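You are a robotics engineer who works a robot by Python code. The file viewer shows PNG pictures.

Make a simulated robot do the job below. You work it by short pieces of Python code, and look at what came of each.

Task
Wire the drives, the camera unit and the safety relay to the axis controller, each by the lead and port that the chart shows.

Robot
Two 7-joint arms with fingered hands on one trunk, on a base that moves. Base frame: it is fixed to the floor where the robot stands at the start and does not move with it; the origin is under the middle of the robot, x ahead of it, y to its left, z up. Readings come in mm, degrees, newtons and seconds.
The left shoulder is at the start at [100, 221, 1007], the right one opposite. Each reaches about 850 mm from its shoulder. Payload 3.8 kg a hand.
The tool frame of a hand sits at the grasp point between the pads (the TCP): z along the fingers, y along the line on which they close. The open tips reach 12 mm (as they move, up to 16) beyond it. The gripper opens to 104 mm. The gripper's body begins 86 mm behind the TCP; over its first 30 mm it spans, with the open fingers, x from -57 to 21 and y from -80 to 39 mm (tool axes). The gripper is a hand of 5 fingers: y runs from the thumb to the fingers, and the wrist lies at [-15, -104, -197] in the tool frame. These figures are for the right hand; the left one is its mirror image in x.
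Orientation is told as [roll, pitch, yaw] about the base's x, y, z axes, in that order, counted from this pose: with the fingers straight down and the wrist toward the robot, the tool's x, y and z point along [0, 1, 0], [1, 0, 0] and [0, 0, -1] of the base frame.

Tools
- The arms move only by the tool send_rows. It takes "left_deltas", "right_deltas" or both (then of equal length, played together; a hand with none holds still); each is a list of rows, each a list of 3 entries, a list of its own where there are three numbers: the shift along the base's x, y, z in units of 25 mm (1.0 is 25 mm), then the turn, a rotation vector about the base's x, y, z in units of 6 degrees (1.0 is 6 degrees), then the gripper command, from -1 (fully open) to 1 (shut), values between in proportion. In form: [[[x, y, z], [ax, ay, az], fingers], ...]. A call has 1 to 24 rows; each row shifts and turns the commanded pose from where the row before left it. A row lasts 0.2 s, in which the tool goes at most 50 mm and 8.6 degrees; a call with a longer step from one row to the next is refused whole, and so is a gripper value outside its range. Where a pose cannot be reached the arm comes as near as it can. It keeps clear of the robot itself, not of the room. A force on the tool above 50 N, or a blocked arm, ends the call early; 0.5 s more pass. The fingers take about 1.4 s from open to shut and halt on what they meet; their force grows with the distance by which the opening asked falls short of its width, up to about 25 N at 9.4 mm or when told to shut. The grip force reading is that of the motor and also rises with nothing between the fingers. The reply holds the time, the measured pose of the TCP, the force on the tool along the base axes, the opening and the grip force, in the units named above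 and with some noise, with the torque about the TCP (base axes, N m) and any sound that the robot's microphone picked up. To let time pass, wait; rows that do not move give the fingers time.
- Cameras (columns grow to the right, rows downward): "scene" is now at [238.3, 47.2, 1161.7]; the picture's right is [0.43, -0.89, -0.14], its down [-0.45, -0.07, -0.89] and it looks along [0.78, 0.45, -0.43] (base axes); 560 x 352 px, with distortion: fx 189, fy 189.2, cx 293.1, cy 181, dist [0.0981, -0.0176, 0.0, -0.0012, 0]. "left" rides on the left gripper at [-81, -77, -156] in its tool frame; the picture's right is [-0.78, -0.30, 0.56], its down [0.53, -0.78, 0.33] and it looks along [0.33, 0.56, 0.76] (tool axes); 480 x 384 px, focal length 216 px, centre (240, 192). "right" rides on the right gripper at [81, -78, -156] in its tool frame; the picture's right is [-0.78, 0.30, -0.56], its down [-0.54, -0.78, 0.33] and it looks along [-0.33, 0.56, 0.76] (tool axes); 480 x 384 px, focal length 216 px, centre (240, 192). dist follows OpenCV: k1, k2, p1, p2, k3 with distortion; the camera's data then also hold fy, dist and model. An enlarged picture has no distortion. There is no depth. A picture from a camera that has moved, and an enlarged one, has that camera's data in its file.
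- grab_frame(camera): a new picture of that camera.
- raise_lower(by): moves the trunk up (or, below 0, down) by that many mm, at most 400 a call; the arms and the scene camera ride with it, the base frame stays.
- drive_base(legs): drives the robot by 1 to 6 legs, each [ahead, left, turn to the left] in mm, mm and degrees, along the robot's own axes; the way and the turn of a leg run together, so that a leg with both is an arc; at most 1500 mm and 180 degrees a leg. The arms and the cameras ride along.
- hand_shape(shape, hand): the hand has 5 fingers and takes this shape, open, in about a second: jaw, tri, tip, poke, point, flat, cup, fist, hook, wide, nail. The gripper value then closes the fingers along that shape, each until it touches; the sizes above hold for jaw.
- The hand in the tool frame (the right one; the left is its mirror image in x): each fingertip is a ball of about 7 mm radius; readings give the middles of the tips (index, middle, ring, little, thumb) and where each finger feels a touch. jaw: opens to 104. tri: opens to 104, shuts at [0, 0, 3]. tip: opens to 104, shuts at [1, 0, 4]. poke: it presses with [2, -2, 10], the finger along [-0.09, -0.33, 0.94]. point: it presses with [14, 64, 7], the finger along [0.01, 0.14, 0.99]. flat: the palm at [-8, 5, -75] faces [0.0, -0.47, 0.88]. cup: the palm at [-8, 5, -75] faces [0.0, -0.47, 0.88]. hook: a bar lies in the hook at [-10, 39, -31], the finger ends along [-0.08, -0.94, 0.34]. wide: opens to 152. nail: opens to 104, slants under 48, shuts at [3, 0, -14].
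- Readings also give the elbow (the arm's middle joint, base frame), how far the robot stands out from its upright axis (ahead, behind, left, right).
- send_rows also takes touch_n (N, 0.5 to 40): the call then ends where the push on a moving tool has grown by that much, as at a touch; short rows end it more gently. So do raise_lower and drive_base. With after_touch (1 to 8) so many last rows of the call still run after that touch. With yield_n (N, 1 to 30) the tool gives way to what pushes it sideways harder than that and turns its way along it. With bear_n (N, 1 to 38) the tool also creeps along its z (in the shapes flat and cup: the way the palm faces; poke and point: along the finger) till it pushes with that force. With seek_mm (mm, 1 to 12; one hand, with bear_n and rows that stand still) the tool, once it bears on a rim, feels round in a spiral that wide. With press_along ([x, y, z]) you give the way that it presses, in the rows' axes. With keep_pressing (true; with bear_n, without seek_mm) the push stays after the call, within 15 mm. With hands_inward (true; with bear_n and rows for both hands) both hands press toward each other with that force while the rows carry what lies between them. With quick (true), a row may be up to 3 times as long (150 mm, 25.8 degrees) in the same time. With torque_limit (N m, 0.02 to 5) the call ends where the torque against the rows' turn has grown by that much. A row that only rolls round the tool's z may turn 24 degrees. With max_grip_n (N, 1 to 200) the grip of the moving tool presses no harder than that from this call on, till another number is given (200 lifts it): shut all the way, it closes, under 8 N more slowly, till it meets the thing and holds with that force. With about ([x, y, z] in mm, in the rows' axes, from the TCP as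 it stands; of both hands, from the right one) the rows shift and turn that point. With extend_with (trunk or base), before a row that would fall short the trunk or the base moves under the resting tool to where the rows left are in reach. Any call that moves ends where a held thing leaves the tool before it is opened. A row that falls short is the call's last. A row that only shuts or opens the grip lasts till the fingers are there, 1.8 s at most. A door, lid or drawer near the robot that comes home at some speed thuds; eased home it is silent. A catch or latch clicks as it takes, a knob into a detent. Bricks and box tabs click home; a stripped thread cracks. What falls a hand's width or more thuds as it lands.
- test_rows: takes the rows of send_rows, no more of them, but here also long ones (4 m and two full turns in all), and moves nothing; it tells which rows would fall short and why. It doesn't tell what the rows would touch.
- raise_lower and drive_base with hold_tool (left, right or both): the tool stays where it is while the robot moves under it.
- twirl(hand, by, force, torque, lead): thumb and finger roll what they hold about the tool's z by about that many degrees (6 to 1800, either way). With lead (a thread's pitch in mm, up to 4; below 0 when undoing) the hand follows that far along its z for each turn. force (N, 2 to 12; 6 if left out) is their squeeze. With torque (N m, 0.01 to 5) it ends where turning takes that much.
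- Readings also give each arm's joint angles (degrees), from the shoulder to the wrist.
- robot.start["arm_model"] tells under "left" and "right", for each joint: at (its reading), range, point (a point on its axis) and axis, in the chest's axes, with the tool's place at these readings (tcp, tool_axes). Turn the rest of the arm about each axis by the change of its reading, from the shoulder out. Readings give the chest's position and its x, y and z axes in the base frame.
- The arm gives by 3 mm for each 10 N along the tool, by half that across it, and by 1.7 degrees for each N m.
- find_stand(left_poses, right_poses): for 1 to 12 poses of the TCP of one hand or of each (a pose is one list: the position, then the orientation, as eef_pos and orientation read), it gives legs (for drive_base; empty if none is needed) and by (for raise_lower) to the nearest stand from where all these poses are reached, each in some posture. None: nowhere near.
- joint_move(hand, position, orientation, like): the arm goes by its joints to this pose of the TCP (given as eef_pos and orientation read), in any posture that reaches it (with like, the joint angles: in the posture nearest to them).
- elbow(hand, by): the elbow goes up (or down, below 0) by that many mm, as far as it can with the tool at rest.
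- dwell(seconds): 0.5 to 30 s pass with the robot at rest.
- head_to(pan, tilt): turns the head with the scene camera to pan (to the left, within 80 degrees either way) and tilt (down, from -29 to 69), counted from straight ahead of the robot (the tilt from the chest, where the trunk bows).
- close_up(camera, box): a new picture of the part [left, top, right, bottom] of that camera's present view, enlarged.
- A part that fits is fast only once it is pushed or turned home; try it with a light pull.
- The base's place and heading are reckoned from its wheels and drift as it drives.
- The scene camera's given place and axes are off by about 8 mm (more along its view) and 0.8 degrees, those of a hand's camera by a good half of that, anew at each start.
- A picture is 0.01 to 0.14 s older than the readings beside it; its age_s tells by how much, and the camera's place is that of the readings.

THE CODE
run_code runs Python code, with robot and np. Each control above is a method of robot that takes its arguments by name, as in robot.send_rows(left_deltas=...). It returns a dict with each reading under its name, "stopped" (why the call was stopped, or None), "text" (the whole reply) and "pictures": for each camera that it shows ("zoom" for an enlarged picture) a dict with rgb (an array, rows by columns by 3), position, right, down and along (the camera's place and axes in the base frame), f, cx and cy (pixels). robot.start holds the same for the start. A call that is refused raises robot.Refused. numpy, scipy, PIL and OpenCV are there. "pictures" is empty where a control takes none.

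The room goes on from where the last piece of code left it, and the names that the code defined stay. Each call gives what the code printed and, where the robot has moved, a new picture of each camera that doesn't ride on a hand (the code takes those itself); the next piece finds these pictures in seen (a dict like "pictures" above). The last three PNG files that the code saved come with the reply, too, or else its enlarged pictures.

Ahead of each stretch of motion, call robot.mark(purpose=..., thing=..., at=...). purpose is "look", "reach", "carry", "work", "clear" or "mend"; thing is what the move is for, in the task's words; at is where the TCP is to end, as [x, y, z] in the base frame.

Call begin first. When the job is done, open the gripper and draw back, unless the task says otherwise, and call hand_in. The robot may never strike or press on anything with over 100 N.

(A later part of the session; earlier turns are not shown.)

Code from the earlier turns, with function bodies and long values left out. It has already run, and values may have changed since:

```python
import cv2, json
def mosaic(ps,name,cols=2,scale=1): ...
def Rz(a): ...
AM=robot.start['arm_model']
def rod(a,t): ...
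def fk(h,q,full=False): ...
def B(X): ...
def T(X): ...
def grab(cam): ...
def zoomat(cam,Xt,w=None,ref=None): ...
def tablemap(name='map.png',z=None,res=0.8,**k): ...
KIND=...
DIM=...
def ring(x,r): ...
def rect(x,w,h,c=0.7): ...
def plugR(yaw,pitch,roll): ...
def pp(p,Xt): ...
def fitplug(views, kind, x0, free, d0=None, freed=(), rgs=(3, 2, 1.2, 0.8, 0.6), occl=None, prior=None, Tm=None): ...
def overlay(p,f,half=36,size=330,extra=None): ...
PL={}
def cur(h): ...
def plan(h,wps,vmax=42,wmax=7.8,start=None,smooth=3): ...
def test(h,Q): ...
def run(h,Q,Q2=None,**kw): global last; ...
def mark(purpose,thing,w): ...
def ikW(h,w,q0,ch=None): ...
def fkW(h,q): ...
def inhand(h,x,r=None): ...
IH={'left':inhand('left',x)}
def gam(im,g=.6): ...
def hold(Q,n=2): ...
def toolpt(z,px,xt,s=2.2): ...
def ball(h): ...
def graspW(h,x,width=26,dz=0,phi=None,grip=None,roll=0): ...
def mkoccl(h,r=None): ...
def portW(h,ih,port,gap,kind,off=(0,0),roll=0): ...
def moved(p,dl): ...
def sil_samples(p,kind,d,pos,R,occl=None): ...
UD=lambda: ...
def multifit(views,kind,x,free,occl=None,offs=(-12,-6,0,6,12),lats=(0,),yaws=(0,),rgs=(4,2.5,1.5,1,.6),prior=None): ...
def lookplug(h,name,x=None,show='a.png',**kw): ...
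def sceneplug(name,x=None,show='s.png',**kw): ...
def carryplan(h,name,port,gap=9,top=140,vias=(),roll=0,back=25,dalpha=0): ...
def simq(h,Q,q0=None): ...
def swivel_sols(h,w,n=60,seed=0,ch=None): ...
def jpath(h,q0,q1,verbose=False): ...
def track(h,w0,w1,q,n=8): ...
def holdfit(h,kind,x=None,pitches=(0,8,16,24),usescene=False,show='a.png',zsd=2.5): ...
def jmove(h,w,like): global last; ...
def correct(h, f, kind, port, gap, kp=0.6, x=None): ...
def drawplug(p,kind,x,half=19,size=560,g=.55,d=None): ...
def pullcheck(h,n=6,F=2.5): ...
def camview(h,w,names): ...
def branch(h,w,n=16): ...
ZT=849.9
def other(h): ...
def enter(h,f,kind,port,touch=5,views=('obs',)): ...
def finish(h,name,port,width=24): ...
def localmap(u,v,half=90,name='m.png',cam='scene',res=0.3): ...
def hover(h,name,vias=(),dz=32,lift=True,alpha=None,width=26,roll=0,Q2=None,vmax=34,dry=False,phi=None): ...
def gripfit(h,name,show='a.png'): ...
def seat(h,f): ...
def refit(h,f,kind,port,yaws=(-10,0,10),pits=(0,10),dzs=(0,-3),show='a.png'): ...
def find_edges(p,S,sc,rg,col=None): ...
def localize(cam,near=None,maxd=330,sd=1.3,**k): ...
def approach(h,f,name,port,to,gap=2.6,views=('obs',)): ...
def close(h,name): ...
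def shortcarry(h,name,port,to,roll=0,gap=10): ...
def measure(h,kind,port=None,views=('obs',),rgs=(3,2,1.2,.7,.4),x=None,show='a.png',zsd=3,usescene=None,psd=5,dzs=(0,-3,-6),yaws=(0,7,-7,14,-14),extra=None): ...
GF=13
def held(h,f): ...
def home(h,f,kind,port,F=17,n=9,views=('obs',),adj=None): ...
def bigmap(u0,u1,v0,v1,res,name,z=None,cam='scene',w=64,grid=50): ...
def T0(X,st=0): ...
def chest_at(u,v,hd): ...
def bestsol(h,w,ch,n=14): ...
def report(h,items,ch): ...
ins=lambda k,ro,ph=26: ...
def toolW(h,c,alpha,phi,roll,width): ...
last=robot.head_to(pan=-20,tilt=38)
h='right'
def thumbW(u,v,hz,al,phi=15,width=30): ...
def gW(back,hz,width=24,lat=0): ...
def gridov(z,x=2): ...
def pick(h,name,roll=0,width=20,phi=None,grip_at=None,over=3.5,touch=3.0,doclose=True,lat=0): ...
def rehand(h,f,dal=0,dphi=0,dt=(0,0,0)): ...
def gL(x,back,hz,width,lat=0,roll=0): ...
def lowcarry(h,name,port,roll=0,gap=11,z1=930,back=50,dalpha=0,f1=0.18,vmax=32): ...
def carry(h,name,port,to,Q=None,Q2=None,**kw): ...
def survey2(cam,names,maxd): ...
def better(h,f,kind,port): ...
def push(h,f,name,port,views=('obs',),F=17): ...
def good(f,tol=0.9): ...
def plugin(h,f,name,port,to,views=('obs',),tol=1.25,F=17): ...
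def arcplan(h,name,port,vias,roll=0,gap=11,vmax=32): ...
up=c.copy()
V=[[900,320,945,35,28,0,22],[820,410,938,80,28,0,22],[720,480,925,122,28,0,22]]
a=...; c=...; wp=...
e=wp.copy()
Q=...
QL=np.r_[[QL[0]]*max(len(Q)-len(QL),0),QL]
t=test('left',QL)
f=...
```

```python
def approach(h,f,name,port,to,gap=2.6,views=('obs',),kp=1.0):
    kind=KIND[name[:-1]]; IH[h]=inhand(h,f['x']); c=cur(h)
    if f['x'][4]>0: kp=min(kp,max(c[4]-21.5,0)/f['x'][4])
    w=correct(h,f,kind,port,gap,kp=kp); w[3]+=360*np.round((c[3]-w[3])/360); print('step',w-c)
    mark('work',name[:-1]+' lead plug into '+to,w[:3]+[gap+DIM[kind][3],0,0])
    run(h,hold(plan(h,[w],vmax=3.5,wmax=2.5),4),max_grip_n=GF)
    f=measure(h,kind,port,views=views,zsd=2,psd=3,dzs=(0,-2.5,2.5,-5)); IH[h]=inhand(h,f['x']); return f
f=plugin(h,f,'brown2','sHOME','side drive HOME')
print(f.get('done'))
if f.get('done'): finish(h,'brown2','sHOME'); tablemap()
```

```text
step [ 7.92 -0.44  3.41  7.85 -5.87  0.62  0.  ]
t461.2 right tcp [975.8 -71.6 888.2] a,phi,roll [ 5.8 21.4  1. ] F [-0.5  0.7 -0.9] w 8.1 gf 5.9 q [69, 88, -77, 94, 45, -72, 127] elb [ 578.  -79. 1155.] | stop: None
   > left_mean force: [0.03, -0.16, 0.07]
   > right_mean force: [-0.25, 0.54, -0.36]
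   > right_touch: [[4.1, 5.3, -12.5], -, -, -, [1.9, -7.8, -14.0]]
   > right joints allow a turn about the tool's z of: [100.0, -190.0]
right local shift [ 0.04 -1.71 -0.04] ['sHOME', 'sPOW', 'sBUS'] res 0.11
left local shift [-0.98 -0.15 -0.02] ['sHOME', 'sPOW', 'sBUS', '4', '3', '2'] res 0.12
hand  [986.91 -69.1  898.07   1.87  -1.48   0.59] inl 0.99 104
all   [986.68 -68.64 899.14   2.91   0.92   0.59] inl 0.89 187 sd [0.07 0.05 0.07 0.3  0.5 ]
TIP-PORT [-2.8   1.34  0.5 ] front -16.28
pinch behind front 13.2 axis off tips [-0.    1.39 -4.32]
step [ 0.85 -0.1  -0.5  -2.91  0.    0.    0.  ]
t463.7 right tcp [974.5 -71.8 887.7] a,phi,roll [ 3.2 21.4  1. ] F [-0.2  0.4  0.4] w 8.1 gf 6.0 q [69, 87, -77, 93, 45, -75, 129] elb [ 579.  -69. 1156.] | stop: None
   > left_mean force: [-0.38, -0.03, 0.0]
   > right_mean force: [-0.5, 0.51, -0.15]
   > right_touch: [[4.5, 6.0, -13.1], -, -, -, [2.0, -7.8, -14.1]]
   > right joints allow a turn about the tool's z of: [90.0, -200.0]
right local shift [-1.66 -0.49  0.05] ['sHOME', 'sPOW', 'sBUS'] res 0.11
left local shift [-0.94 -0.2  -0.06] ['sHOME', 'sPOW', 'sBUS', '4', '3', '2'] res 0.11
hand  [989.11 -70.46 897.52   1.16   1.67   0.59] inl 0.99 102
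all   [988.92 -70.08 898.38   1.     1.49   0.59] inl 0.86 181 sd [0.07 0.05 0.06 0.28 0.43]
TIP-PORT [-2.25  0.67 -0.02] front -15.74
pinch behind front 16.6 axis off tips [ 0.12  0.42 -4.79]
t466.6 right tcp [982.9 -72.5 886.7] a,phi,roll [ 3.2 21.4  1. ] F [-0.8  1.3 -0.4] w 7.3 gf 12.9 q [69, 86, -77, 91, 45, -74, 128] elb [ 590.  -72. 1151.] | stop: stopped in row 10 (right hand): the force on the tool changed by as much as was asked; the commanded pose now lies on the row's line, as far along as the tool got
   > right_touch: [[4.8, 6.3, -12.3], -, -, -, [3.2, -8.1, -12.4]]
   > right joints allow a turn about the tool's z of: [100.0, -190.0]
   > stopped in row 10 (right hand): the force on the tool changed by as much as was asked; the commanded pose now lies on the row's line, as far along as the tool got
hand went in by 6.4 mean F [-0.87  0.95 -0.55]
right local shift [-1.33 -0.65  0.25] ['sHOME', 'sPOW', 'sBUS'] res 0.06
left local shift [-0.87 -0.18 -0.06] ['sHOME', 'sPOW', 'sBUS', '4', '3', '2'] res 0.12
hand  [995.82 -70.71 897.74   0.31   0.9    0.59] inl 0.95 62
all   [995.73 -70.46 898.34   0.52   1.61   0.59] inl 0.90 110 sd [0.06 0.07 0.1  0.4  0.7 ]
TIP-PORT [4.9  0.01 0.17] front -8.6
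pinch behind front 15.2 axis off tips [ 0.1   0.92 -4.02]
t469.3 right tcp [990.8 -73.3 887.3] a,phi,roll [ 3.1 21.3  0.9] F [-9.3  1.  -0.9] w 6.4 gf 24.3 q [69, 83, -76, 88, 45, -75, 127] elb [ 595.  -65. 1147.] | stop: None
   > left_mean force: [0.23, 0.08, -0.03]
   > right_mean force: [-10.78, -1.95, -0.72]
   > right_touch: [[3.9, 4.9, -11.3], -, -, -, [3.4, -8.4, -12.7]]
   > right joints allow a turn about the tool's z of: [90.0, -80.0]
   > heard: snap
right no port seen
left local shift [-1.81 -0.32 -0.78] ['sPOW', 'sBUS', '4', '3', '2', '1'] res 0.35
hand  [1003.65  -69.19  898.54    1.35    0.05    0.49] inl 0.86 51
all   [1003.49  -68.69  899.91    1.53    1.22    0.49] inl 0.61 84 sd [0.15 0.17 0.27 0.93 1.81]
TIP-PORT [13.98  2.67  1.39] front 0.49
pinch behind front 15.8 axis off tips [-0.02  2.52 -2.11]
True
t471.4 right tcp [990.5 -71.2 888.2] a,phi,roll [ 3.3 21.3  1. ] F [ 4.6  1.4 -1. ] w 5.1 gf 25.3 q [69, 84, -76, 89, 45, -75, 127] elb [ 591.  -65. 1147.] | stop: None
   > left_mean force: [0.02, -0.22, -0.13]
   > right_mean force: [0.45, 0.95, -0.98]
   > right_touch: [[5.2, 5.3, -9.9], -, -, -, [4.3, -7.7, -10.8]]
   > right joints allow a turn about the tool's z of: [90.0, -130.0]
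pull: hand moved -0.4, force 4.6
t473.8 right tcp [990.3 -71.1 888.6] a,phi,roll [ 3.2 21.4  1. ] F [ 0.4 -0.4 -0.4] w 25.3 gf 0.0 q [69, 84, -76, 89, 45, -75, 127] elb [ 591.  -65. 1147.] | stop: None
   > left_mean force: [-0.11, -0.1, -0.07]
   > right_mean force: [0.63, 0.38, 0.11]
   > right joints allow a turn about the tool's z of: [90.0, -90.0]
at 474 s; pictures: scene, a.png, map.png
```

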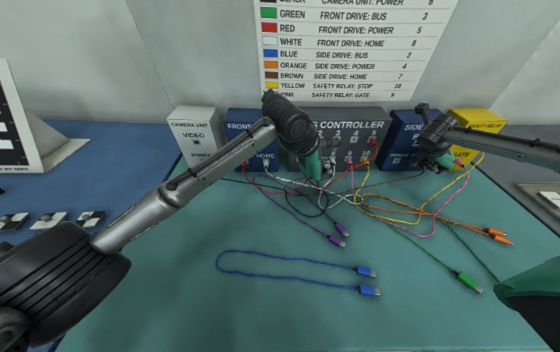

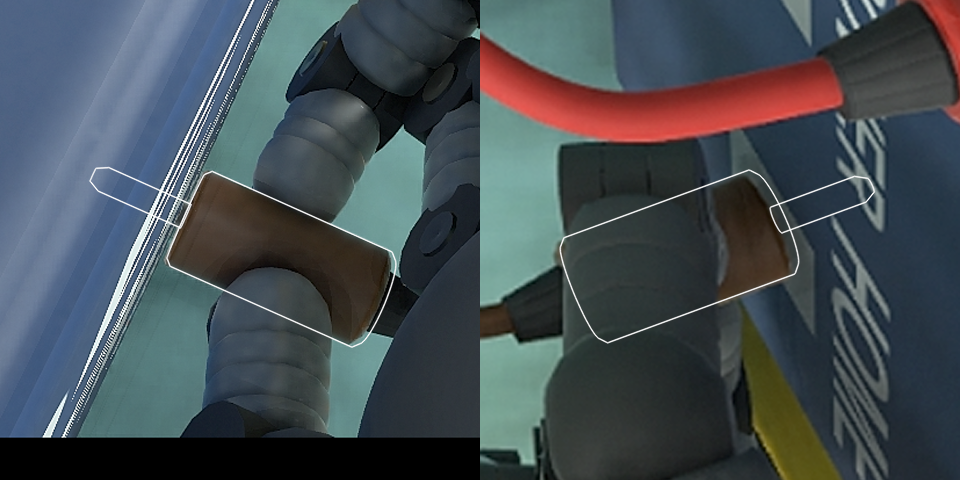

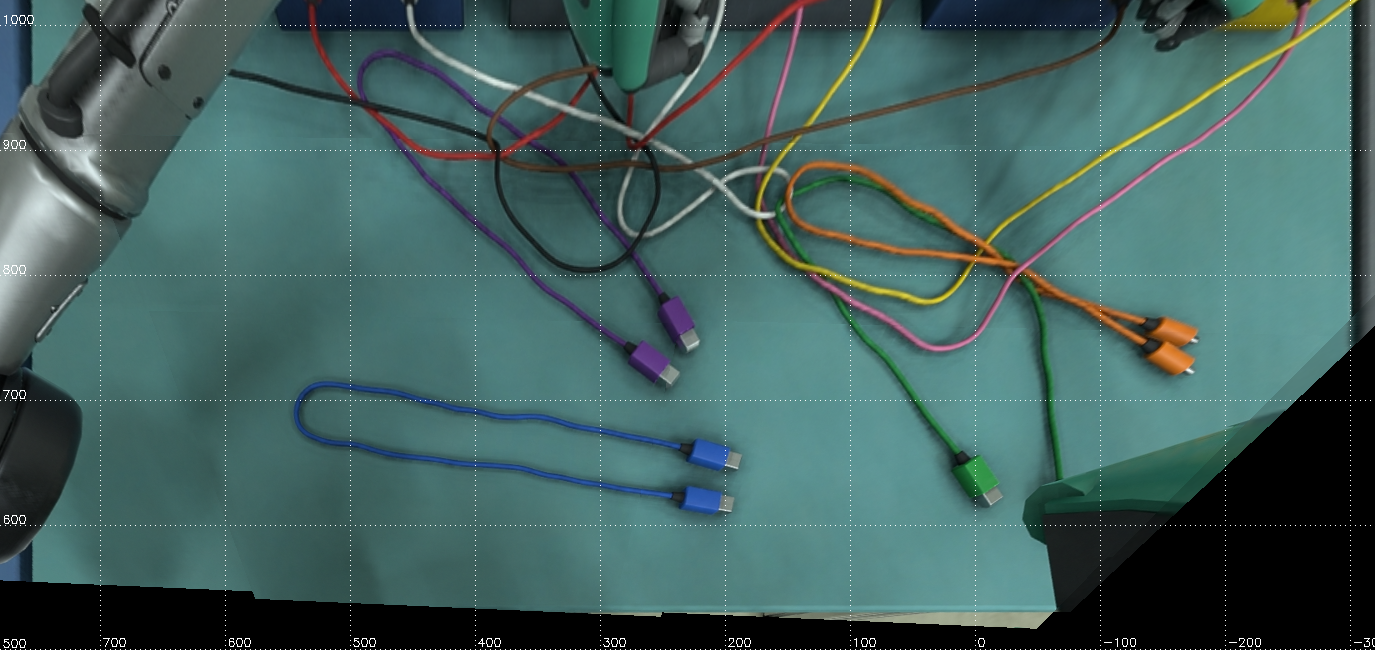

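```python
guess={'orange1':(750,-170,-105),'orange2':(724,-166,-117),'green1':(628,-10,-140),'green2':(605,-63,178),'purple1':(756,232,-155),'purple2':(723,252,-128),'blue1':(654,200,-102),'blue2':(618,206,-100)}
ims=[]
for k,v in guess.items():
    try:
        f=sceneplug(k,v,show=None,yaws=(-6,0,6),offs=(-5,0,5),lats=(-3,0,3)); ims.append(f['im'])
    except Exception as e: print(k,e)
mosaic(ims,'s.png',4,0.85)
print(last['text'][-420:])
```

```text
orange1 scene [ 750.27 -169.27  856.7  -110.02] inl 0.68 149
orange2 scene [ 726.74 -166.4   856.7  -122.78] inl 0.78 162
green1 scene [ 627.84   -8.05  856.15 -143.88] inl 0.52 211
green2 scene [604.56 -63.73 856.15 191.83] inl 0.56 87
purple1 scene [ 752.79  232.21  856.05 -148.88] inl 0.56 163
purple2 scene [ 722.3   248.98  856.05 -125.72] inl 0.54 167
blue1 scene [ 652.95  200.77  856.15 -106.2 ] inl 0.75 173
blue2 scene [618.01 207.48 856.15 -99.87] inl 0.75 171
75.9, 89.0, 45.0, -74.6, 127.2]
right_elbow: [541.6, 133.8, 1147.3]
right joints allow a turn about the tool's z of: [90.0, -90.0]
trunk travel left (down, up): [-245.0, 211.0]
robot x, y, heading: [167.9, 487.3, 35.4]
stands out: [494.0, 370.0, 356.0, 691.0]
chest position: [171.1, 491.9, 1172.5]
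chest axes: [[0.8091, 0.5757, -0.1179], [-0.5797, 0.8148, 0.0002], [0.0961, 0.0682, 0.993]]
head pan, tilt: [-20.1, 38.1]
at 474 s; pictures: s.png
```

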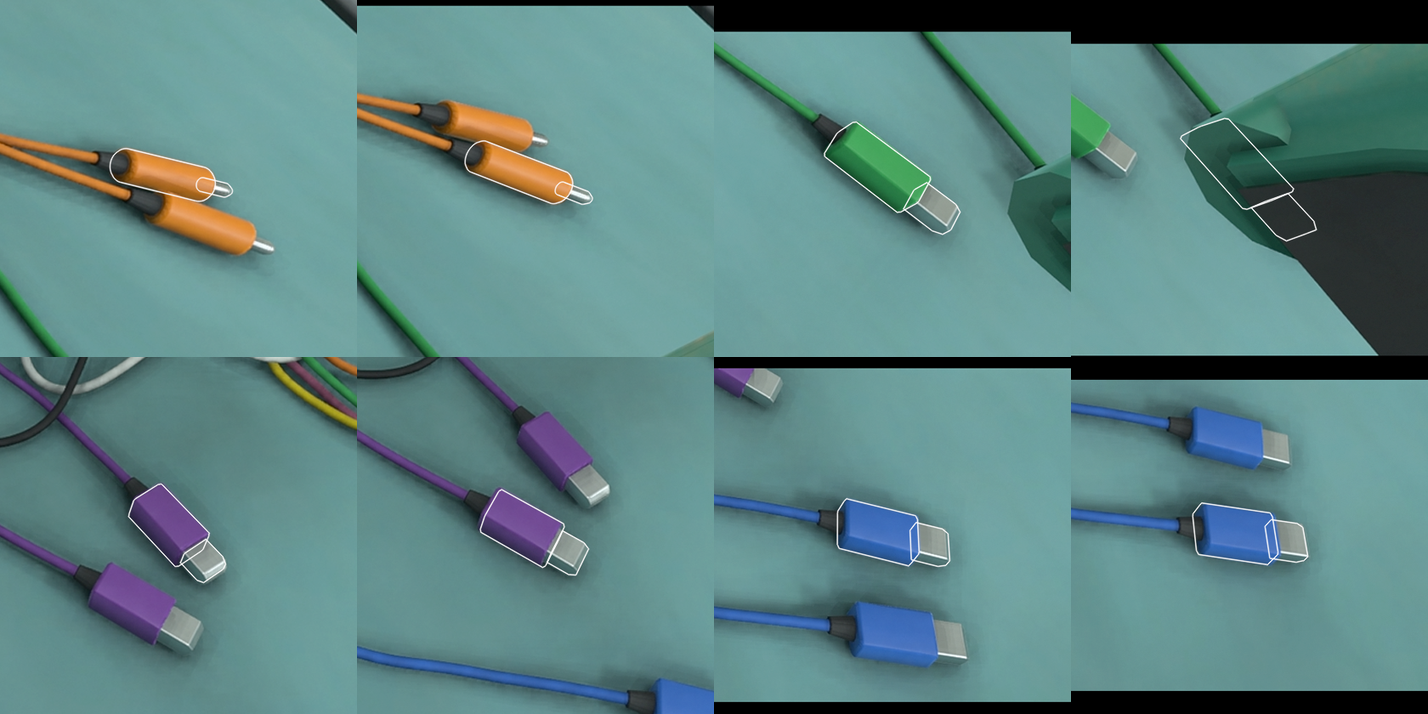

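```python
import time
PL['green2']=np.array([605,-63,856.15,178,0,0.])
def pickw(hh,k):
    w=graspW(hh,PL[k]); return w
def margins(hh,ch,picks,inss,n=8):
    out=[]
    for k in picks:
        b=bestsol(hh,pickw(hh,k),ch,n); out.append('%s:%s'%(k[0]+k[1]+k[-1],'-' if b is None else round(b[0])))
    for k,ro in inss:
        b=bestsol(hh,np.array(ins(k,ro),float),ch,n); out.append('%s:%s'%(k,'-' if b is None else round(b[0])))
    print('  ',hh,' '.join(out))
P8=['orange1','orange2','green1','green2','purple1','purple2','blue1','blue2']
t0=time.time()
for st in [(346,391,16.6),(345,220,0),(345,130,-10),(345,50,-18)]:
    ch=chest_at(*st); print(st)
    margins('left',ch,P8,[('VIDEO',0),('fBUS',0),('1',0),('2',0),('3',0),('4',0),('sPOW',-20),('sBUS',0)])
    margins('right',ch,P8,[('1',0),('2',0),('3',0),('4',0),('sPOW',0),('sBUS',0)])
    print(time.time()-t0)
    if time.time()-t0>100: break
```

```text
(346, 391, 16.6)
   left or1:- or2:- gr1:- gr2:- pu1:16 pu2:27 bl1:22 bl2:19 VIDEO:20 fBUS:- 1:- 2:- 3:- 4:- sPOW:- sBUS:-
   right or1:24 or2:16 gr1:11 gr2:3 pu1:24 pu2:15 bl1:- bl2:- 1:4 2:9 3:7 4:8 sPOW:31 sBUS:29
7.9832823276519775
(345, 220, 0)
   left or1:- or2:- gr1:27 gr2:11 pu1:43 pu2:22 bl1:4 bl2:- VIDEO:24 fBUS:13 1:5 2:8 3:10 4:- sPOW:- sBUS:-
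   right or1:- or2:- gr1:20 gr2:33 pu1:18 pu2:- bl1:- bl2:- 1:- 2:- 3:11 4:8 sPOW:14 sBUS:13
16.037705183029175
(345, 130, -10)
   left or1:30 or2:30 gr1:19 gr2:36 pu1:34 pu2:-15 bl1:- bl2:- VIDEO:37 fBUS:15 1:9 2:10 3:4 4:3 sPOW:12 sBUS:-
   right or1:- or2:- gr1:- gr2:34 pu1:- pu2:- bl1:- bl2:- 1:- 2:- 3:- 4:- sPOW:18 sBUS:13
22.932791471481323
(345, 50, -18)
   left or1:25 or2:28 gr1:6 gr2:27 pu1:33 pu2:-5 bl1:- bl2:- VIDEO:19 fBUS:3 1:7 2:8 3:5 4:9 sPOW:9 sBUS:4
   right or1:- or2:- gr1:- gr2:40 pu1:- pu2:- bl1:- bl2:- 1:- 2:- 3:- 4:- sPOW:- sBUS:-
30.45212745666504
at 474 s; pictures: none, as the robot has not moved
```

```python
def margin_fast(hh,w,ch,seeds):
    lo,hi=np.array(AM[hh]['range']).T; best=None
    for q0 in seeds:
        q,e=ikW(hh,w,q0,ch)
        if e>1: continue
        el=ch[0]+ch[1]@fk(hh,q,True)[3][3]; m=min(np.minimum(q-lo,hi-q).min(),(el[2]-930)/3)
        if best is None or m>best[0]: best=(m,q,el)
    return best
SI=[np.array(s,float) for s in ([78,45,-82,92,44,-109,158],[52,62,-38,101,35,-110,134],[69,84,-76,89,45,-75,127],[65,30,-65,80,35,-108,155],[90,50,-95,90,55,-105,165])]
SP=[np.array(s,float) for s in ([55,45,-65,113,48,-51,60],[76,45,-97,130,53,-39,58],[50,40,-65,112,31,-55,76],[55,70,-70,125,60,-40,50],[90,110,-110,115,110,-25,0],[40,60,-50,125,50,-50,50])]
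def row(hh,ch,picks,inss):
    out=[]
    for k in picks:
        b=margin_fast(hh,pickw(hh,k),ch,SP); out.append('%s:%3s'%(k[0]+k[1]+k[-1],'-' if b is None else round(b[0])))
    for k,ro in inss:
        b=margin_fast(hh,np.array(ins(k,ro),float),ch,SI); out.append('%s:%3s'%(k,'-' if b is None else round(b[0])))
    return ' '.join(out)
print(AM['left']['range'])
t0=time.time()
for u in (345,290):
  for v,hd in ((150,-10),(150,-25),(80,-10),(80,-25),(40,-35)):
    for dz in (0,90):
        ch=chest_at(u,v,hd); ch=(ch[0]+[0,0,dz],ch[1])
        print((u,v,hd,dz),row('left',ch,P8,[('VIDEO',0),('fBUS',0),('1',0),('2',0),('3',0),('4',0),('sPOW',-20),('sBUS',0)]))
print(time.time()-t0)
```

```text
[[-66.0, 170.0], [-23.0, 147.0], [-147.0, 147.0], [2.0, 144.0], [-164.0, 164.0], [-115.0, 115.0], [-172.0, 172.0]]
(345, 150, -10, 0) or1: 27 or2: 29 gr1: 22 gr2: 38 pu1: 34 pu2: 15 bl1:  - bl2:  - VIDEO: 38 fBUS: 22 1: 10 2:  7 3:  6 4:  6 sPOW:  5 sBUS:  -
(345, 150, -10, 90) or1: 24 or2: 26 gr1: 33 gr2: 35 pu1: 44 pu2: 27 bl1:  9 bl2:  4 VIDEO: 42 fBUS: 26 1: 14 2: 12 3: 10 4: 11 sPOW:  - sBUS:  -
(345, 150, -25, 0) or1: 44 or2: 42 gr1: 11 gr2: 36 pu1: 23 pu2:  7 bl1:  - bl2:  - VIDEO: 43 fBUS: 20 1:  6 2:  3 3:  4 4:  3 sPOW:  7 sBUS:  -
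(345, 150, -25, 90) or1: 42 or2: 44 gr1: 23 gr2: 47 pu1: 34 pu2: 19 bl1:  4 bl2:  - VIDEO: 36 fBUS: 24 1: 11 2:  7 3:  4 4:  4 sPOW: 10 sBUS:  -
(345, 80, -10, 0) or1: 40 or2: 42 gr1: 14 gr2: 38 pu1: 36 pu2: 19 bl1:  - bl2:  - VIDEO: 46 fBUS: 28 1: 14 2: 10 3:  8 4:  6 sPOW: 15 sBUS:  -
(345, 80, -10, 90) or1: 38 or2: 40 gr1: 26 gr2: 48 pu1: 47 pu2: 30 bl1: 10 bl2:  5 VIDEO: 51 fBUS: 33 1: 18 2: 14 3: 12 4: 11 sPOW: 17 sBUS:  -
(345, 80, -25, 0) or1: 30 or2: 29 gr1:  3 gr2: 25 pu1: 27 pu2: 12 bl1:  - bl2:  - VIDEO: 43 fBUS: 31 1: 11 2:  7 3:  4 4:  3 sPOW:  7 sBUS:  5
(345, 80, -25, 90) or1: 41 or2: 40 gr1: 16 gr2: 36 pu1: 19 pu2: 24 bl1:  6 bl2:  3 VIDEO: 42 fBUS: 26 1: 17 2: 13 3:  8 4:  5 sPOW: 11 sBUS:  7
(345, 40, -35, 0) or1: 16 or2: 15 gr1:  - gr2: 13 pu1: 23 pu2: 16 bl1:  - bl2:  - VIDEO: 28 fBUS: 30 1: 21 2: 15 3:  5 4:  3 sPOW:  3 sBUS:  -
(345, 40, -35, 90) or1: 27 or2: 27 gr1:  9 gr2: 24 pu1: 36 pu2: 27 bl1:  3 bl2:  3 VIDEO: 37 fBUS: 29 1: 16 2: 11 3: 10 4:  6 sPOW:  6 sBUS:  -
(290, 150, -10, 0) or1: 25 or2: 28 gr1: 31 gr2: 36 pu1: 47 pu2: 26 bl1:  3 bl2:  - VIDEO: 42 fBUS: 27 1: 16 2: 14 3: 13 4: 14 sPOW:  - sBUS:  -
(290, 150, -10, 90) or1: 21 or2: 23 gr1: 42 gr2: 32 pu1: 58 pu2: 37 bl1: 16 bl2:  9 VIDEO: 48 fBUS: 31 1: 21 2: 20 3: 20 4: 22 sPOW:  - sBUS:  -
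(290, 150, -25, 0) or1: 46 or2: 48 gr1: 19 gr2: 45 pu1: 35 pu2: 17 bl1:  - bl2:  - VIDEO: 44 fBUS: 24 1: 11 2:  9 3:  7 4:  6 sPOW: 18 sBUS:  -
(290, 150, -25, 90) or1: 42 or2: 44 gr1: 30 gr2: 53 pu1: 40 pu2: 28 bl1:  9 bl2:  4 VIDEO: 43 fBUS: 29 1: 16 2: 12 3: 11 4: 10 sPOW: 16 sBUS:  -
(290, 80, -10, 0) or1: 39 or2: 42 gr1: 23 gr2: 49 pu1: 47 pu2: 29 bl1:  4 bl2:  - VIDEO: 50 fBUS: 33 1: 20 2: 16 3: 14 4: 13 sPOW: 11 sBUS:  -
(290, 80, -10, 90) or1: 36 or2: 38 gr1: 34 gr2: 46 pu1: 51 pu2: 40 bl1: 17 bl2: 10 VIDEO: 46 fBUS: 38 1: 25 2: 22 3: 20 4: 20 sPOW:  - sBUS:  -
(290, 80, -25, 0) or1: 38 or2: 38 gr1: 12 gr2: 35 pu1: 29 pu2: 22 bl1:  - bl2:  - VIDEO: 52 fBUS: 31 1: 16 2: 12 3:  9 4:  7 sPOW: 15 sBUS: 13
(290, 80, -25, 90) or1: 49 or2: 48 gr1: 24 gr2: 45 pu1: 22 pu2: 33 bl1: 11 bl2:  6 VIDEO: 52 fBUS: 36 1: 22 2: 17 3: 13 4: 11 sPOW: 18 sBUS:  -
(290, 40, -35, 0) or1: 23 or2: 23 gr1:  3 gr2: 22 pu1: 28 pu2: 21 bl1:  - bl2:  - VIDEO: 40 fBUS: 40 1: 24 2: 14 3: 10 4:  7 sPOW: 10 sBUS:  4
(290, 40, -35, 90) or1: 34 or2: 34 gr1: 16 gr2: 33 pu1: 35 pu2: 35 bl1:  7 bl2:  3 VIDEO: 48 fBUS: 33 1: 21 2: 19 3: 15 4: 12 sPOW: 14 sBUS:  8
16.580515384674072
at 474 s; pictures: none, as the robot has not moved
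```

```python
print(robot.start['chest position'],robot.start['chest axes'],robot.start['trunk travel left (down, up)'])
def chest2(u,v,hd,dz):
    cp,cR=chest_at(u,v,hd); return cp+[0,0,dz],cR
t0=time.time(); res=[]
for u in (230,265,300):
  for v in (0,35,70):
    for hd in (-15,-22,-30):
      for dz in (20,60):
        ch=chest2(u,v,hd,dz); ms=[]
        for k in ['blue1','blue2','green1']:
            b=margin_fast('left',pickw('left',k),ch,SP[:4]); ms.append(-9 if b is None else round(b[0]))
        for k,ro in [('3',0),('4',0),('sPOW',-20),('sBUS',0)]:
            b=margin_fast('left',np.array(ins(k,ro),float),ch,SI[:3]); ms.append(-9 if b is None else round(b[0]))
        res.append((min(ms),(u,v,hd,dz),ms))
for r in sorted(res,reverse=True)[:16]: print(r)
print(time.time()-t0)
```

```text
[61.8, 0.9, 1019.1] [[0.9484, 0.0, -0.3171], [0.0, 1.0, -0.0001], [0.3171, 0.0001, 0.9484]] [-104.0, 352.0]
(14, (230, 0, -30, 60), [20, 14, 22, 22, 18, 25, 17])
(11, (265, 0, -22, 60), [17, 11, 21, 19, 15, 23, 16])
(10, (265, 0, -30, 60), [16, 10, 16, 19, 14, 20, 10])
(8, (300, 0, -15, 60), [14, 8, 20, 16, 13, 21, 15])
(8, (230, 0, -30, 20), [15, 8, 17, 18, 14, 20, 13])
(7, (300, 0, -22, 60), [12, 7, 15, 15, 11, 18, 9])
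(6, (265, 35, -30, 60), [12, 6, 17, 16, 12, 20, 12])
(5, (265, 0, -22, 20), [11, 5, 16, 15, 12, 18, 12])
(5, (265, 0, -30, 20), [10, 5, 11, 15, 10, 15, 6])
(4, (300, 35, -22, 60), [9, 4, 17, 13, 9, 18, 11])
(4, (300, 35, -30, 60), [8, 4, 12, 13, 9, 15, 5])
(4, (300, 0, -30, 60), [12, 5, 11, 16, 11, 15, 4])
(4, (230, 35, -30, 20), [11, 4, 18, 15, 12, 20, 17])
(3, (265, 70, -30, 60), [9, 3, 19, 13, 10, 20, 16])
(-9, (300, 70, -15, 60), [9, -9, 24, 12, 10, 22, -9])
(-9, (300, 70, -15, 20), [3, -9, 19, 8, 7, 20, -9])
12.133621215820312
at 474 s; pictures: none, as the robot has not moved
```

```python
def chest3(u,v,hd,dz):
    x,y,h0=last['robot x, y, heading']; Rr=Rz(np.radians(h0)); cp=Rr.T@(np.array(last['chest position'])-[x,y,0]); cR=Rr.T@np.array(last['chest axes']).T
    cp=cp+[-0.37*dz,0,dz]; cR=rod(np.array([0,1.,0]),np.radians(-0.077*dz))@cR
    Rn=Rz(np.radians(hd)); return np.array([u,v,0])+Rn@cp,Rn@cR
S3=(262,0,-27)
ch=chest3(*S3,60)
print(row('left',ch,P8,[('VIDEO',0),('fBUS',0),('1',0),('2',0),('3',0),('4',0),('sPOW',-20),('sBUS',0)]))
SO=[np.array(s,float) for s in ([65,20,-52,90,68,-76,152],[61,40,-40,83,84,-81,125],[71,-5,-64,83,54,-74,173])]
for v in (-280,-220,-100,0,100,200,280):
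    b=margin_fast('right',np.array([890,v,1010,0,28,72,26.]),ch,SO); print('obs',v,None if b is None else (round(b[0]),b[1].round(0),b[2].round(0)))
wr=np.array([870,-90,1000,0,28,40,24.]); wl=cur('left'); wl[2]+=60; wr2=wr.copy(); wr2[2]+=60
qr=np.array(last['right_joint angles']); ql=np.array(last['left_joint angles'])
qr=simq('right',plan('right',[wr]))
for s in np.linspace(0,1,9):
    ch=chest3(346+(S3[0]-346)*s,391+(S3[1]-391)*s,16.6+(S3[2]-16.6)*s,60)
    qr,er=ikW('right',wr2,qr,ch); ql,el=ikW('left',wl,ql,ch); print(round(s,2),qr.round(0),round(er,1),ql.round(0),round(el,1))
```

```text
or1: 41 or2: 42 gr1: 23 gr2: 41 pu1: 12 pu2: 35 bl1: 18 bl2: 12 VIDEO:  - fBUS: 47 1: 31 2: 27 3: 23 4: 21 sPOW: 25 sBUS: 21
obs -280 None
obs -220 (18, array([ 79.,  -5., -53.,  20.,  83., -71., 102.]), array([ 460., -290., 1182.]))
obs -100 (15, array([ 73.,  -8., -57.,  38.,  76., -66., 122.]), array([ 458., -272., 1153.]))
obs 0 (4, array([ 73., -19., -60.,  34.,  72., -62., 129.]), array([ 467., -217., 1159.]))
obs 100 None
obs 200 None
obs 280 None
0 [ 69.  84. -76.  89.  45. -75. 127.] err 0.0 elbow [ 592.  -66. 1147.]
4 [ 72. 103. -74.  99.  70. -67. 121.] err 0.1 elbow [ 511.  -95. 1191.]
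8 [ 79. 118. -75. 102.  97. -65. 110.] err 0.3 elbow [ 436.  -98. 1210.]
0.0 [ 76. 112. -76.  98.  94. -66. 111.] 0.1 [ 67.  -6. -63.  78.  56. -73. 169.] 0.5
0.12 [ 74. 100. -71. 101.  88. -70. 121.] 0.0 [ 64.   6. -58.  87.  56. -76. 168.] 0.3
0.25 [ 75.  86. -68. 101.  81. -75. 129.] 0.0 [ 61.  19. -53.  94.  59. -77. 166.] 0.3
0.38 [ 77.  70. -68.  99.  75. -79. 135.] 0.5 [ 57.  32. -46. 100.  64. -77. 164.] 0.3
0.5 [ 79.  55. -69.  94.  71. -82. 139.] 0.4 [ 51.  45. -39. 104.  69. -76. 161.] 0.4
0.62 [ 81.  39. -71.  87.  68. -83. 142.] 0.4 [ 43.  60. -31. 107.  78. -72. 156.] 0.0
0.75 [ 84.  24. -73.  78.  66. -83. 143.] 0.0 [ 27.  78. -20. 107.  92. -62. 149.] 0.1
0.88 [ 86.   7. -75.  66.  65. -82. 142.] 0.0 [ 23. 106. -33. 105. 124. -42. 130.] 0.0
1.0 [ 88. -10. -76.  49.  65. -79. 139.] 0.1 [ 35. 116. -54. 101. 141. -42. 111.] 0.0
at 474 s; pictures: none, as the robot has not moved
```

```python
h='left'
cr=cur('right'); a=cr.copy(); a[:3]+=[-14,0,26]; wr=np.array([895,-20,1005,0,28,66,24.])
QR=plan('right',[a,wr],vmax=[12,20],wmax=5); test('right',QR); qr=simq('right',QR)
simq('right',plan('right',[np.array([900,390,1010,0,28,72,24.])],start=wr),qr)
PL['purple1'][2]=PL['purple2'][2]=ZT+6.2
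hover(h,'purple1',alpha=-149,width=22,dz=26,lift=False,phi=26,dry=True)
```

```text
every row is in reach
right fingertips at the last pose, as now bent (base frame): [[817.0, 249.0, 992.0], [797.0, 228.0, 1024.0], [779.0, 223.0, 1026.0], [766.0, 219.0, 1028.0], [812.0, 263.0, 1029.0]]
0 [ 69.  84. -76.  89.  45. -75. 127.] err 0.0 elbow [ 592.  -66. 1147.]
4 [ 71.  89. -74.  94.  50. -76. 126.] err 0.3 elbow [ 572.  -77. 1161.]
8 [ 73.  98. -73.  96.  71. -70. 121.] err 0.0 elbow [ 534.  -90. 1181.]
12 [ 76. 105. -74.  96.  94. -65. 114.] err 0.0 elbow [ 499.  -97. 1192.]
16 [ 81. 111. -79.  95. 116. -64. 107.] err 0.0 elbow [ 469. -100. 1194.]
18 [ 83. 112. -81.  95. 121. -64. 106.] err 0.1 elbow [ 462. -101. 1193.]
0 [ 83. 112. -81.  95. 121. -64. 106.] err 0.1 elbow [ 462. -101. 1193.]
4 [ 80. 110. -78. 113. 113. -55. 127.] err 0.1 elbow [ 474. -100. 1195.]
8 [ 77.  93. -72. 125.  91. -52. 162.] err 0.1 elbow [ 556.  -84. 1172.]
12 [ 31.  39. -13. 123.  54. -91. 169.] err 0.1 elbow [624.  56. 970.]
every row is in reach
left fingertips at the last pose, as now bent (base frame): [[628.0, 465.0, 885.0], [626.0, 499.0, 910.0], [636.0, 516.0, 910.0], [644.0, 526.0, 911.0], [598.0, 493.0, 886.0]]
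0 [ 66.  -8. -58.  83.  49. -79. 169.] err 0.3 elbow [ 585.  626. 1034.]
4 [ 71.  -9. -60.  75.  59. -83. 145.] err 0.0 elbow [ 596.  622. 1057.]
8 [ 76. -12. -64.  67.  64. -85. 114.] err 0.0 elbow [ 604.  608. 1081.]
12 [ 78. -13. -69.  65.  65. -82.  86.] err 0.4 elbow [ 606.  603. 1088.]
16 [ 76. -11. -72.  70.  66. -75.  59.] err 0.0 elbow [ 603.  614. 1076.]
20 [ 71.  -8. -73.  73.  72. -66.  26.] err 0.1 elbow [ 594.  627. 1054.]
24 [ 66.  -7. -72.  70.  81. -63.  -3.] err 0.3 elbow [ 582.  626. 1028.]
26 [ 64.  -7. -73.  70.  80. -62.  -3.] err 0.0 elbow [ 578.  627. 1022.]
at 474 s; pictures: scene
```

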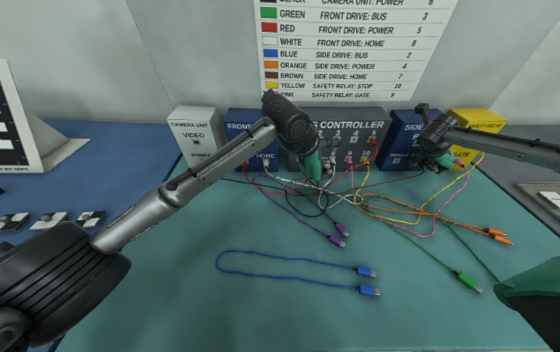

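```python
f=hover(h,'purple1',alpha=-149,width=22,dz=26,lift=False,phi=26,Q2=QR)
```

```text
t480.4 left tcp [764.2 238.5 870.9] a,phi,roll [-148.9   25.8   -0.1] F [-0.3  1.   0.3] w 21.7 gf 0.0 q [77, -5, -88, 70, 97, -51, -2] elb [ 598.  641. 1070.] | stop: None
   > left_mean force: [-0.1, 0.0, 0.02]
   > right_mean force: [-0.17, -0.18, 0.16]
   > left joints allow a turn about the tool's z of: [40.0, -80.0]
   > right joints allow a turn about the tool's z of: [80.0, -160.0]
t480.4 right tcp [ 894.4  -22.2 1005.4] a,phi,roll [-0.5 27.8 65.8] F [ 0.4 -0.6  0. ] w 23.6 gf 0.0 q [82, 113, -80, 95, 122, -63, 106] elb [ 462. -101. 1196.] | stop: None
   > left_mean force: [-0.1, 0.0, 0.02]
   > right_mean force: [-0.17, -0.18, 0.16]
   > left joints allow a turn about the tool's z of: [40.0, -80.0]
   > right joints allow a turn about the tool's z of: [80.0, -160.0]
purple1 hand [ 752.61  232.86  856.05 -150.59] inl 0.83 125
at 480 s; pictures: scene, a.png
```

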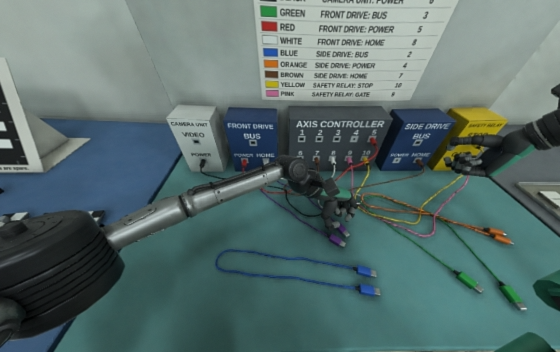

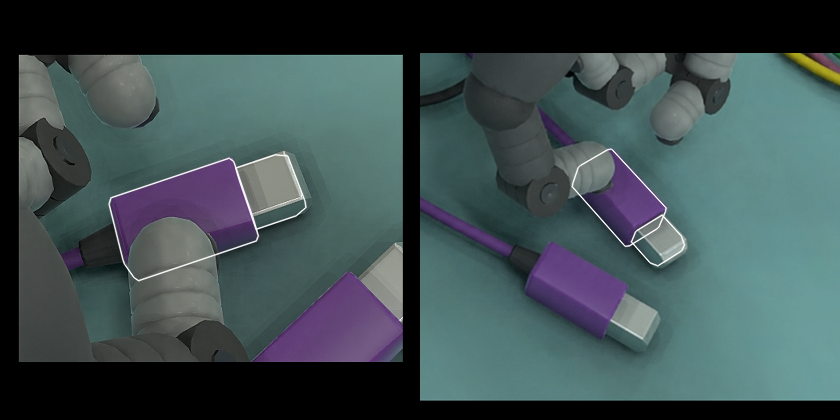

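```python
x=PL['purple1']; oc=mkoccl(h); ctr=x[:3]-plugR(*x[3:])[:,0]*8
zh=zoomat('left',ctr,80); zs=zoomat('scene',ctr,50); zr=zoomat('right',ctr,50)
g1=fitplug([zh],'video',x,[0,1,3],freed=[0,1,3,4],occl=oc,rgs=(1.5,1,.7,.5,.4)); print(g1['x'],g1['d'],g1['inl'],g1['n'])
g2=fitplug([zh],'video',x,[0,1,3],freed=[0,1,2,3,4,5],occl=oc,rgs=(1.5,1,.7,.5,.4)); print(g2['x'],g2['d'],g2['inl'],g2['n'],g2['sd'])
def crop(z,X,half,size=640):
    c=pp(z,np.array(X)[None])[0]; sc=z['f']/np.linalg.norm(T(z['position'])-X); r=half*sc
    M=np.array([[size/2/r,0,size/2-c[0]*size/2/r],[0,size/2/r,size/2-c[1]*size/2/r]]); return cv2.warpAffine(z['rgb'],M,(size,size),flags=cv2.INTER_CUBIC)
mosaic([gam(crop(zh,ctr,26),.7),gam(overlay(zh,g2,size=640,half=26),.7),gam(crop(zs,ctr,40),.7),gam(crop(zr,ctr,40),.7)],'a.png',2)
```

```text
[ 752.47  232.73  856.05 -150.07    0.      0.  ] [27.91 15.55 12.3  11.33 12.28  7.  ] 0.936 125
[ 746.92  228.13  855.09 -149.86    0.      0.  ] [36.35 25.82 10.38  4.39 20.59  1.72] 0.8823529411764706 51 [24.91 14.71  0.57 28.85  3.91 11.72 28.82  0.71  1.57]
at 480 s; pictures: a.png
```

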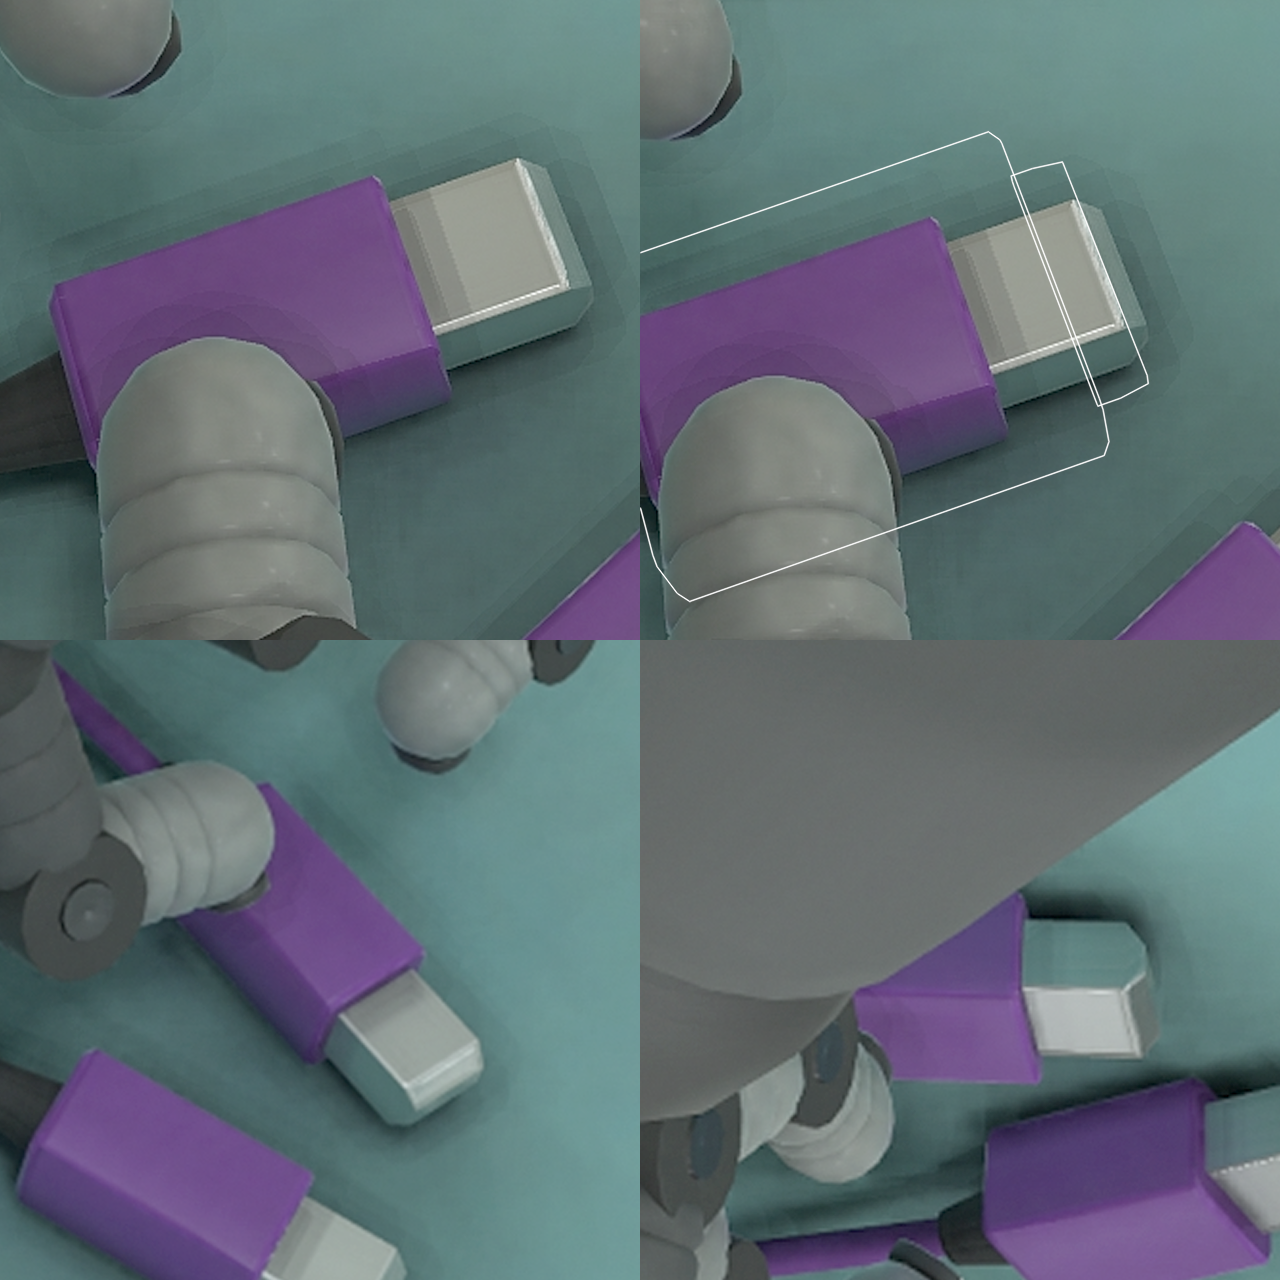

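```python
def parts(kind,d):
    L,W,H,l,w,h=d
    if kind in('barrel','jack'):
        r=W/2;q=w/2
        return [np.r_[ring(0,r-.8),ring(-.8,r),ring(-L+.8,r),ring(-L,r-.8)],np.r_[ring(0,q),ring(l-1.5,q),ring(l,q*0.55)],np.r_[ring(-L,4.6),ring(-L-9,2.8)]]
    return [np.r_[rect(0,W-1.2,H-1.2,.4),rect(-.6,W,H,.6),rect(-L+.6,W,H,.6),rect(-L,W-1.2,H-1.2,.4)],np.r_[rect(0,w,h,.35),rect(l-2.0,w,h,.35),rect(l,w-0.7,h-4,.3)],np.r_[ring(-L,4.6),ring(-L-9,2.8)]]
ocr=mkoccl('right')
def oc2(p,pt): return np.logical_or(oc(p,pt),ocr(p,pt)) if np.ndim(oc(p,pt)) else (oc(p,pt) or ocr(p,pt))
DIM['video']=np.array([28,15.5,12,12.5,12,8.])
x1=g1['x'].copy(); x2=PL['purple2'].copy()
zs2=zoomat('scene',x2[:3],50); zr2=zoomat('right',x2[:3]-plugR(*x2[3:])[:,0]*8,50)
for it in range(3):
    fh=multifit([zh],'video',x1,[0,1,3],occl=oc,offs=(-1,1),rgs=(1.5,1,.6,.4)); x1=fh['x']; vs=[zh]; out=[fh['inl']]
    for z,xx in ((zs,x1),(zs2,x2),(zr2,x2)):
        fv=multifit([z],'video',xx,[0,1,3],occl=oc,offs=(-3,0,3),lats=(-2,0,2),rgs=(2,1.4,1,.6)); out.append(fv['inl'])
        # move and turn this view so that its plug coincides with x1
        A=Rz(np.radians(x1[3]-fv['x'][3])); q=dict(z)
        q['position']=B(x1[:3]+A@(T(z['position'])-fv['x'][:3]))
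        for k in ('right','down','along'): q[k]=A@z[k]
        vs.append(q)
    g=fitplug(vs,'video',x1,[0,1,3],freed=[0,1,2,3,4,5],rgs=(1.0,.7,.5,.4),occl=lambda p,pt:oc(p,pt) if p is zh else np.zeros(len(pt),bool) if np.ndim(pt)>1 else False,prior=lambda xx,dd:(dd-[28,15.5,12,12.5,12,8.])/1.0)
    DIM['video']=g['d']; x1=g['x']; print(np.round(out,2),g['x'],g['d'],round(g['inl'],2),g['n'],g['sd'])
mosaic([gam(overlay(z,g,size=480,half=28),.7) for z in vs],'a.png',2)
```

```text
[0.93 0.97 0.8  0.62] [ 752.14  232.6   856.03 -149.92    0.      0.  ] [28.12 15.67 12.26 12.45 11.76  8.55] 0.86 561 [0.12 0.07 0.09 0.18 0.07 0.09 0.14 0.12 0.19]
[0.94 0.98 0.92 0.57] [ 752.48  232.82  856.08 -149.9     0.      0.  ] [27.98 15.64 12.37 12.84 11.7   8.66] 0.85 627 [0.08 0.05 0.09 0.12 0.07 0.09 0.09 0.11 0.18]
[0.96 0.99 0.99 0.55] [ 752.47  232.82  856.12 -149.93    0.      0.  ] [28.01 15.59 12.43 12.83 11.6   8.84] 0.88 626 [0.07 0.05 0.08 0.12 0.07 0.06 0.09 0.1  0.15]
at 480 s; pictures: a.png
```

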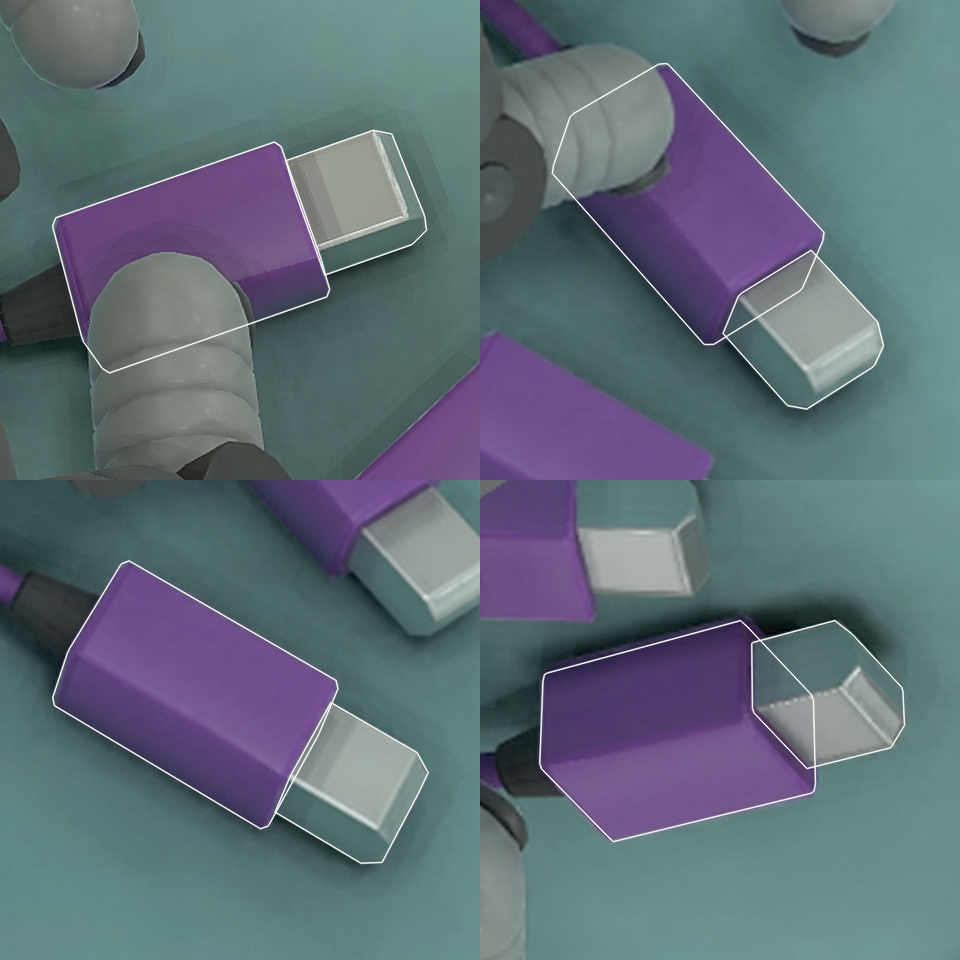

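```python
DIM['video']=np.array([28,15.6,12.4,12.8,11.6,8.7]); DIM['bus']=DIM['video'].copy()
PL['purple1']=x1.copy(); sceneplug('purple2',show=None,offs=(-3,0,3),lats=(-2,0,2))
R1=plugR(*x1[3:]); x2=PL['purple2']
for b in (0,28,37): print('neighbour at',b,'back,lat',((x2[:3]-plugR(*x2[3:])[:,0]*b-x1[:3])@R1)[:2]*[-1,-1])
f=pick(h,'purple1',width=22,phi=26,grip_at=19,lat=0.7)
```

```text
purple2 scene [ 722.75  250.14  856.1  -126.89] inl 0.94 175
neighbour at 0 back,lat [-17.05  29.88]
neighbour at 28 back,lat [ 8.72 40.84]
neighbour at 37 back,lat [17.   44.36]
t483.8 left tcp [766.5 239.3 844.3] a,phi,roll [-149.9   26.5   -0.1] F [0.5 0.3 1. ] w 22.0 gf 0.0 q [74, -6, -88, 66, 99, -50, -8] elb [ 595.  636. 1059.] | stop: stopped in row 13 (left hand): the force on the tool changed by as much as was asked; the commanded pose now lies on the row's line, as far along as the tool got
   > left_touch: [-, -, -, -, [2.0, -21.4, -7.0]]
   > left joints allow a turn about the tool's z of: [30.0, -80.0]
   > stopped in row 13 (left hand): the force on the tool changed by as much as was asked; the commanded pose now lies on the row's line, as far along as the tool got
ball heights [8.1  9.46]
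t485.5 left tcp [765.6 239.1 844.5] a,phi,roll [-149.9   26.3    0.1] F [0.7 0.6 1.3] w 11.7 gf 13.0 q [74, -6, -88, 66, 99, -50, -8] elb [ 591.  633. 1056.] | stop: None
   > left_mean force: [-0.03, 0.2, 2.61]
   > left_touch: [[-2.1, 9.1, -11.1], -, -, -, [-2.8, -7.4, -13.5]]
   > right_mean force: [0.15, -0.24, -0.1]
   > left joints allow a turn about the tool's z of: [30.0, -80.0]
t486.0 left tcp [765.7 239.  844.5] a,phi,roll [-149.9   26.5    0.1] F [-0.4  0.   4.9] w 11.6 gf 12.7 q [74, -6, -88, 66, 99, -50, -8] elb [ 591.  633. 1056.] | stop: None
   > left_mean force: [0.19, 0.5, 2.95]
   > left_touch: [[-2.3, 9.1, -10.1], -, -, -, [-3.2, -8.3, -13.2]]
   > right_mean force: [0.1, -0.09, -0.11]
ball heights [ 8.84 10.01]
grip [ 753.19  233.73  856.47 -150.77    0.98   -0.93] inl 0.99 114 in hand [-17.42  -1.68  -4.69] yaw rel -0.9
pinch behind front 17.0 axis off tips [-0.32  0.46 -3.15]
[-4.6, 12.1, -13.6] [-2.3, -13.8, -16.1]
at 486 s; pictures: scene, a.png
```

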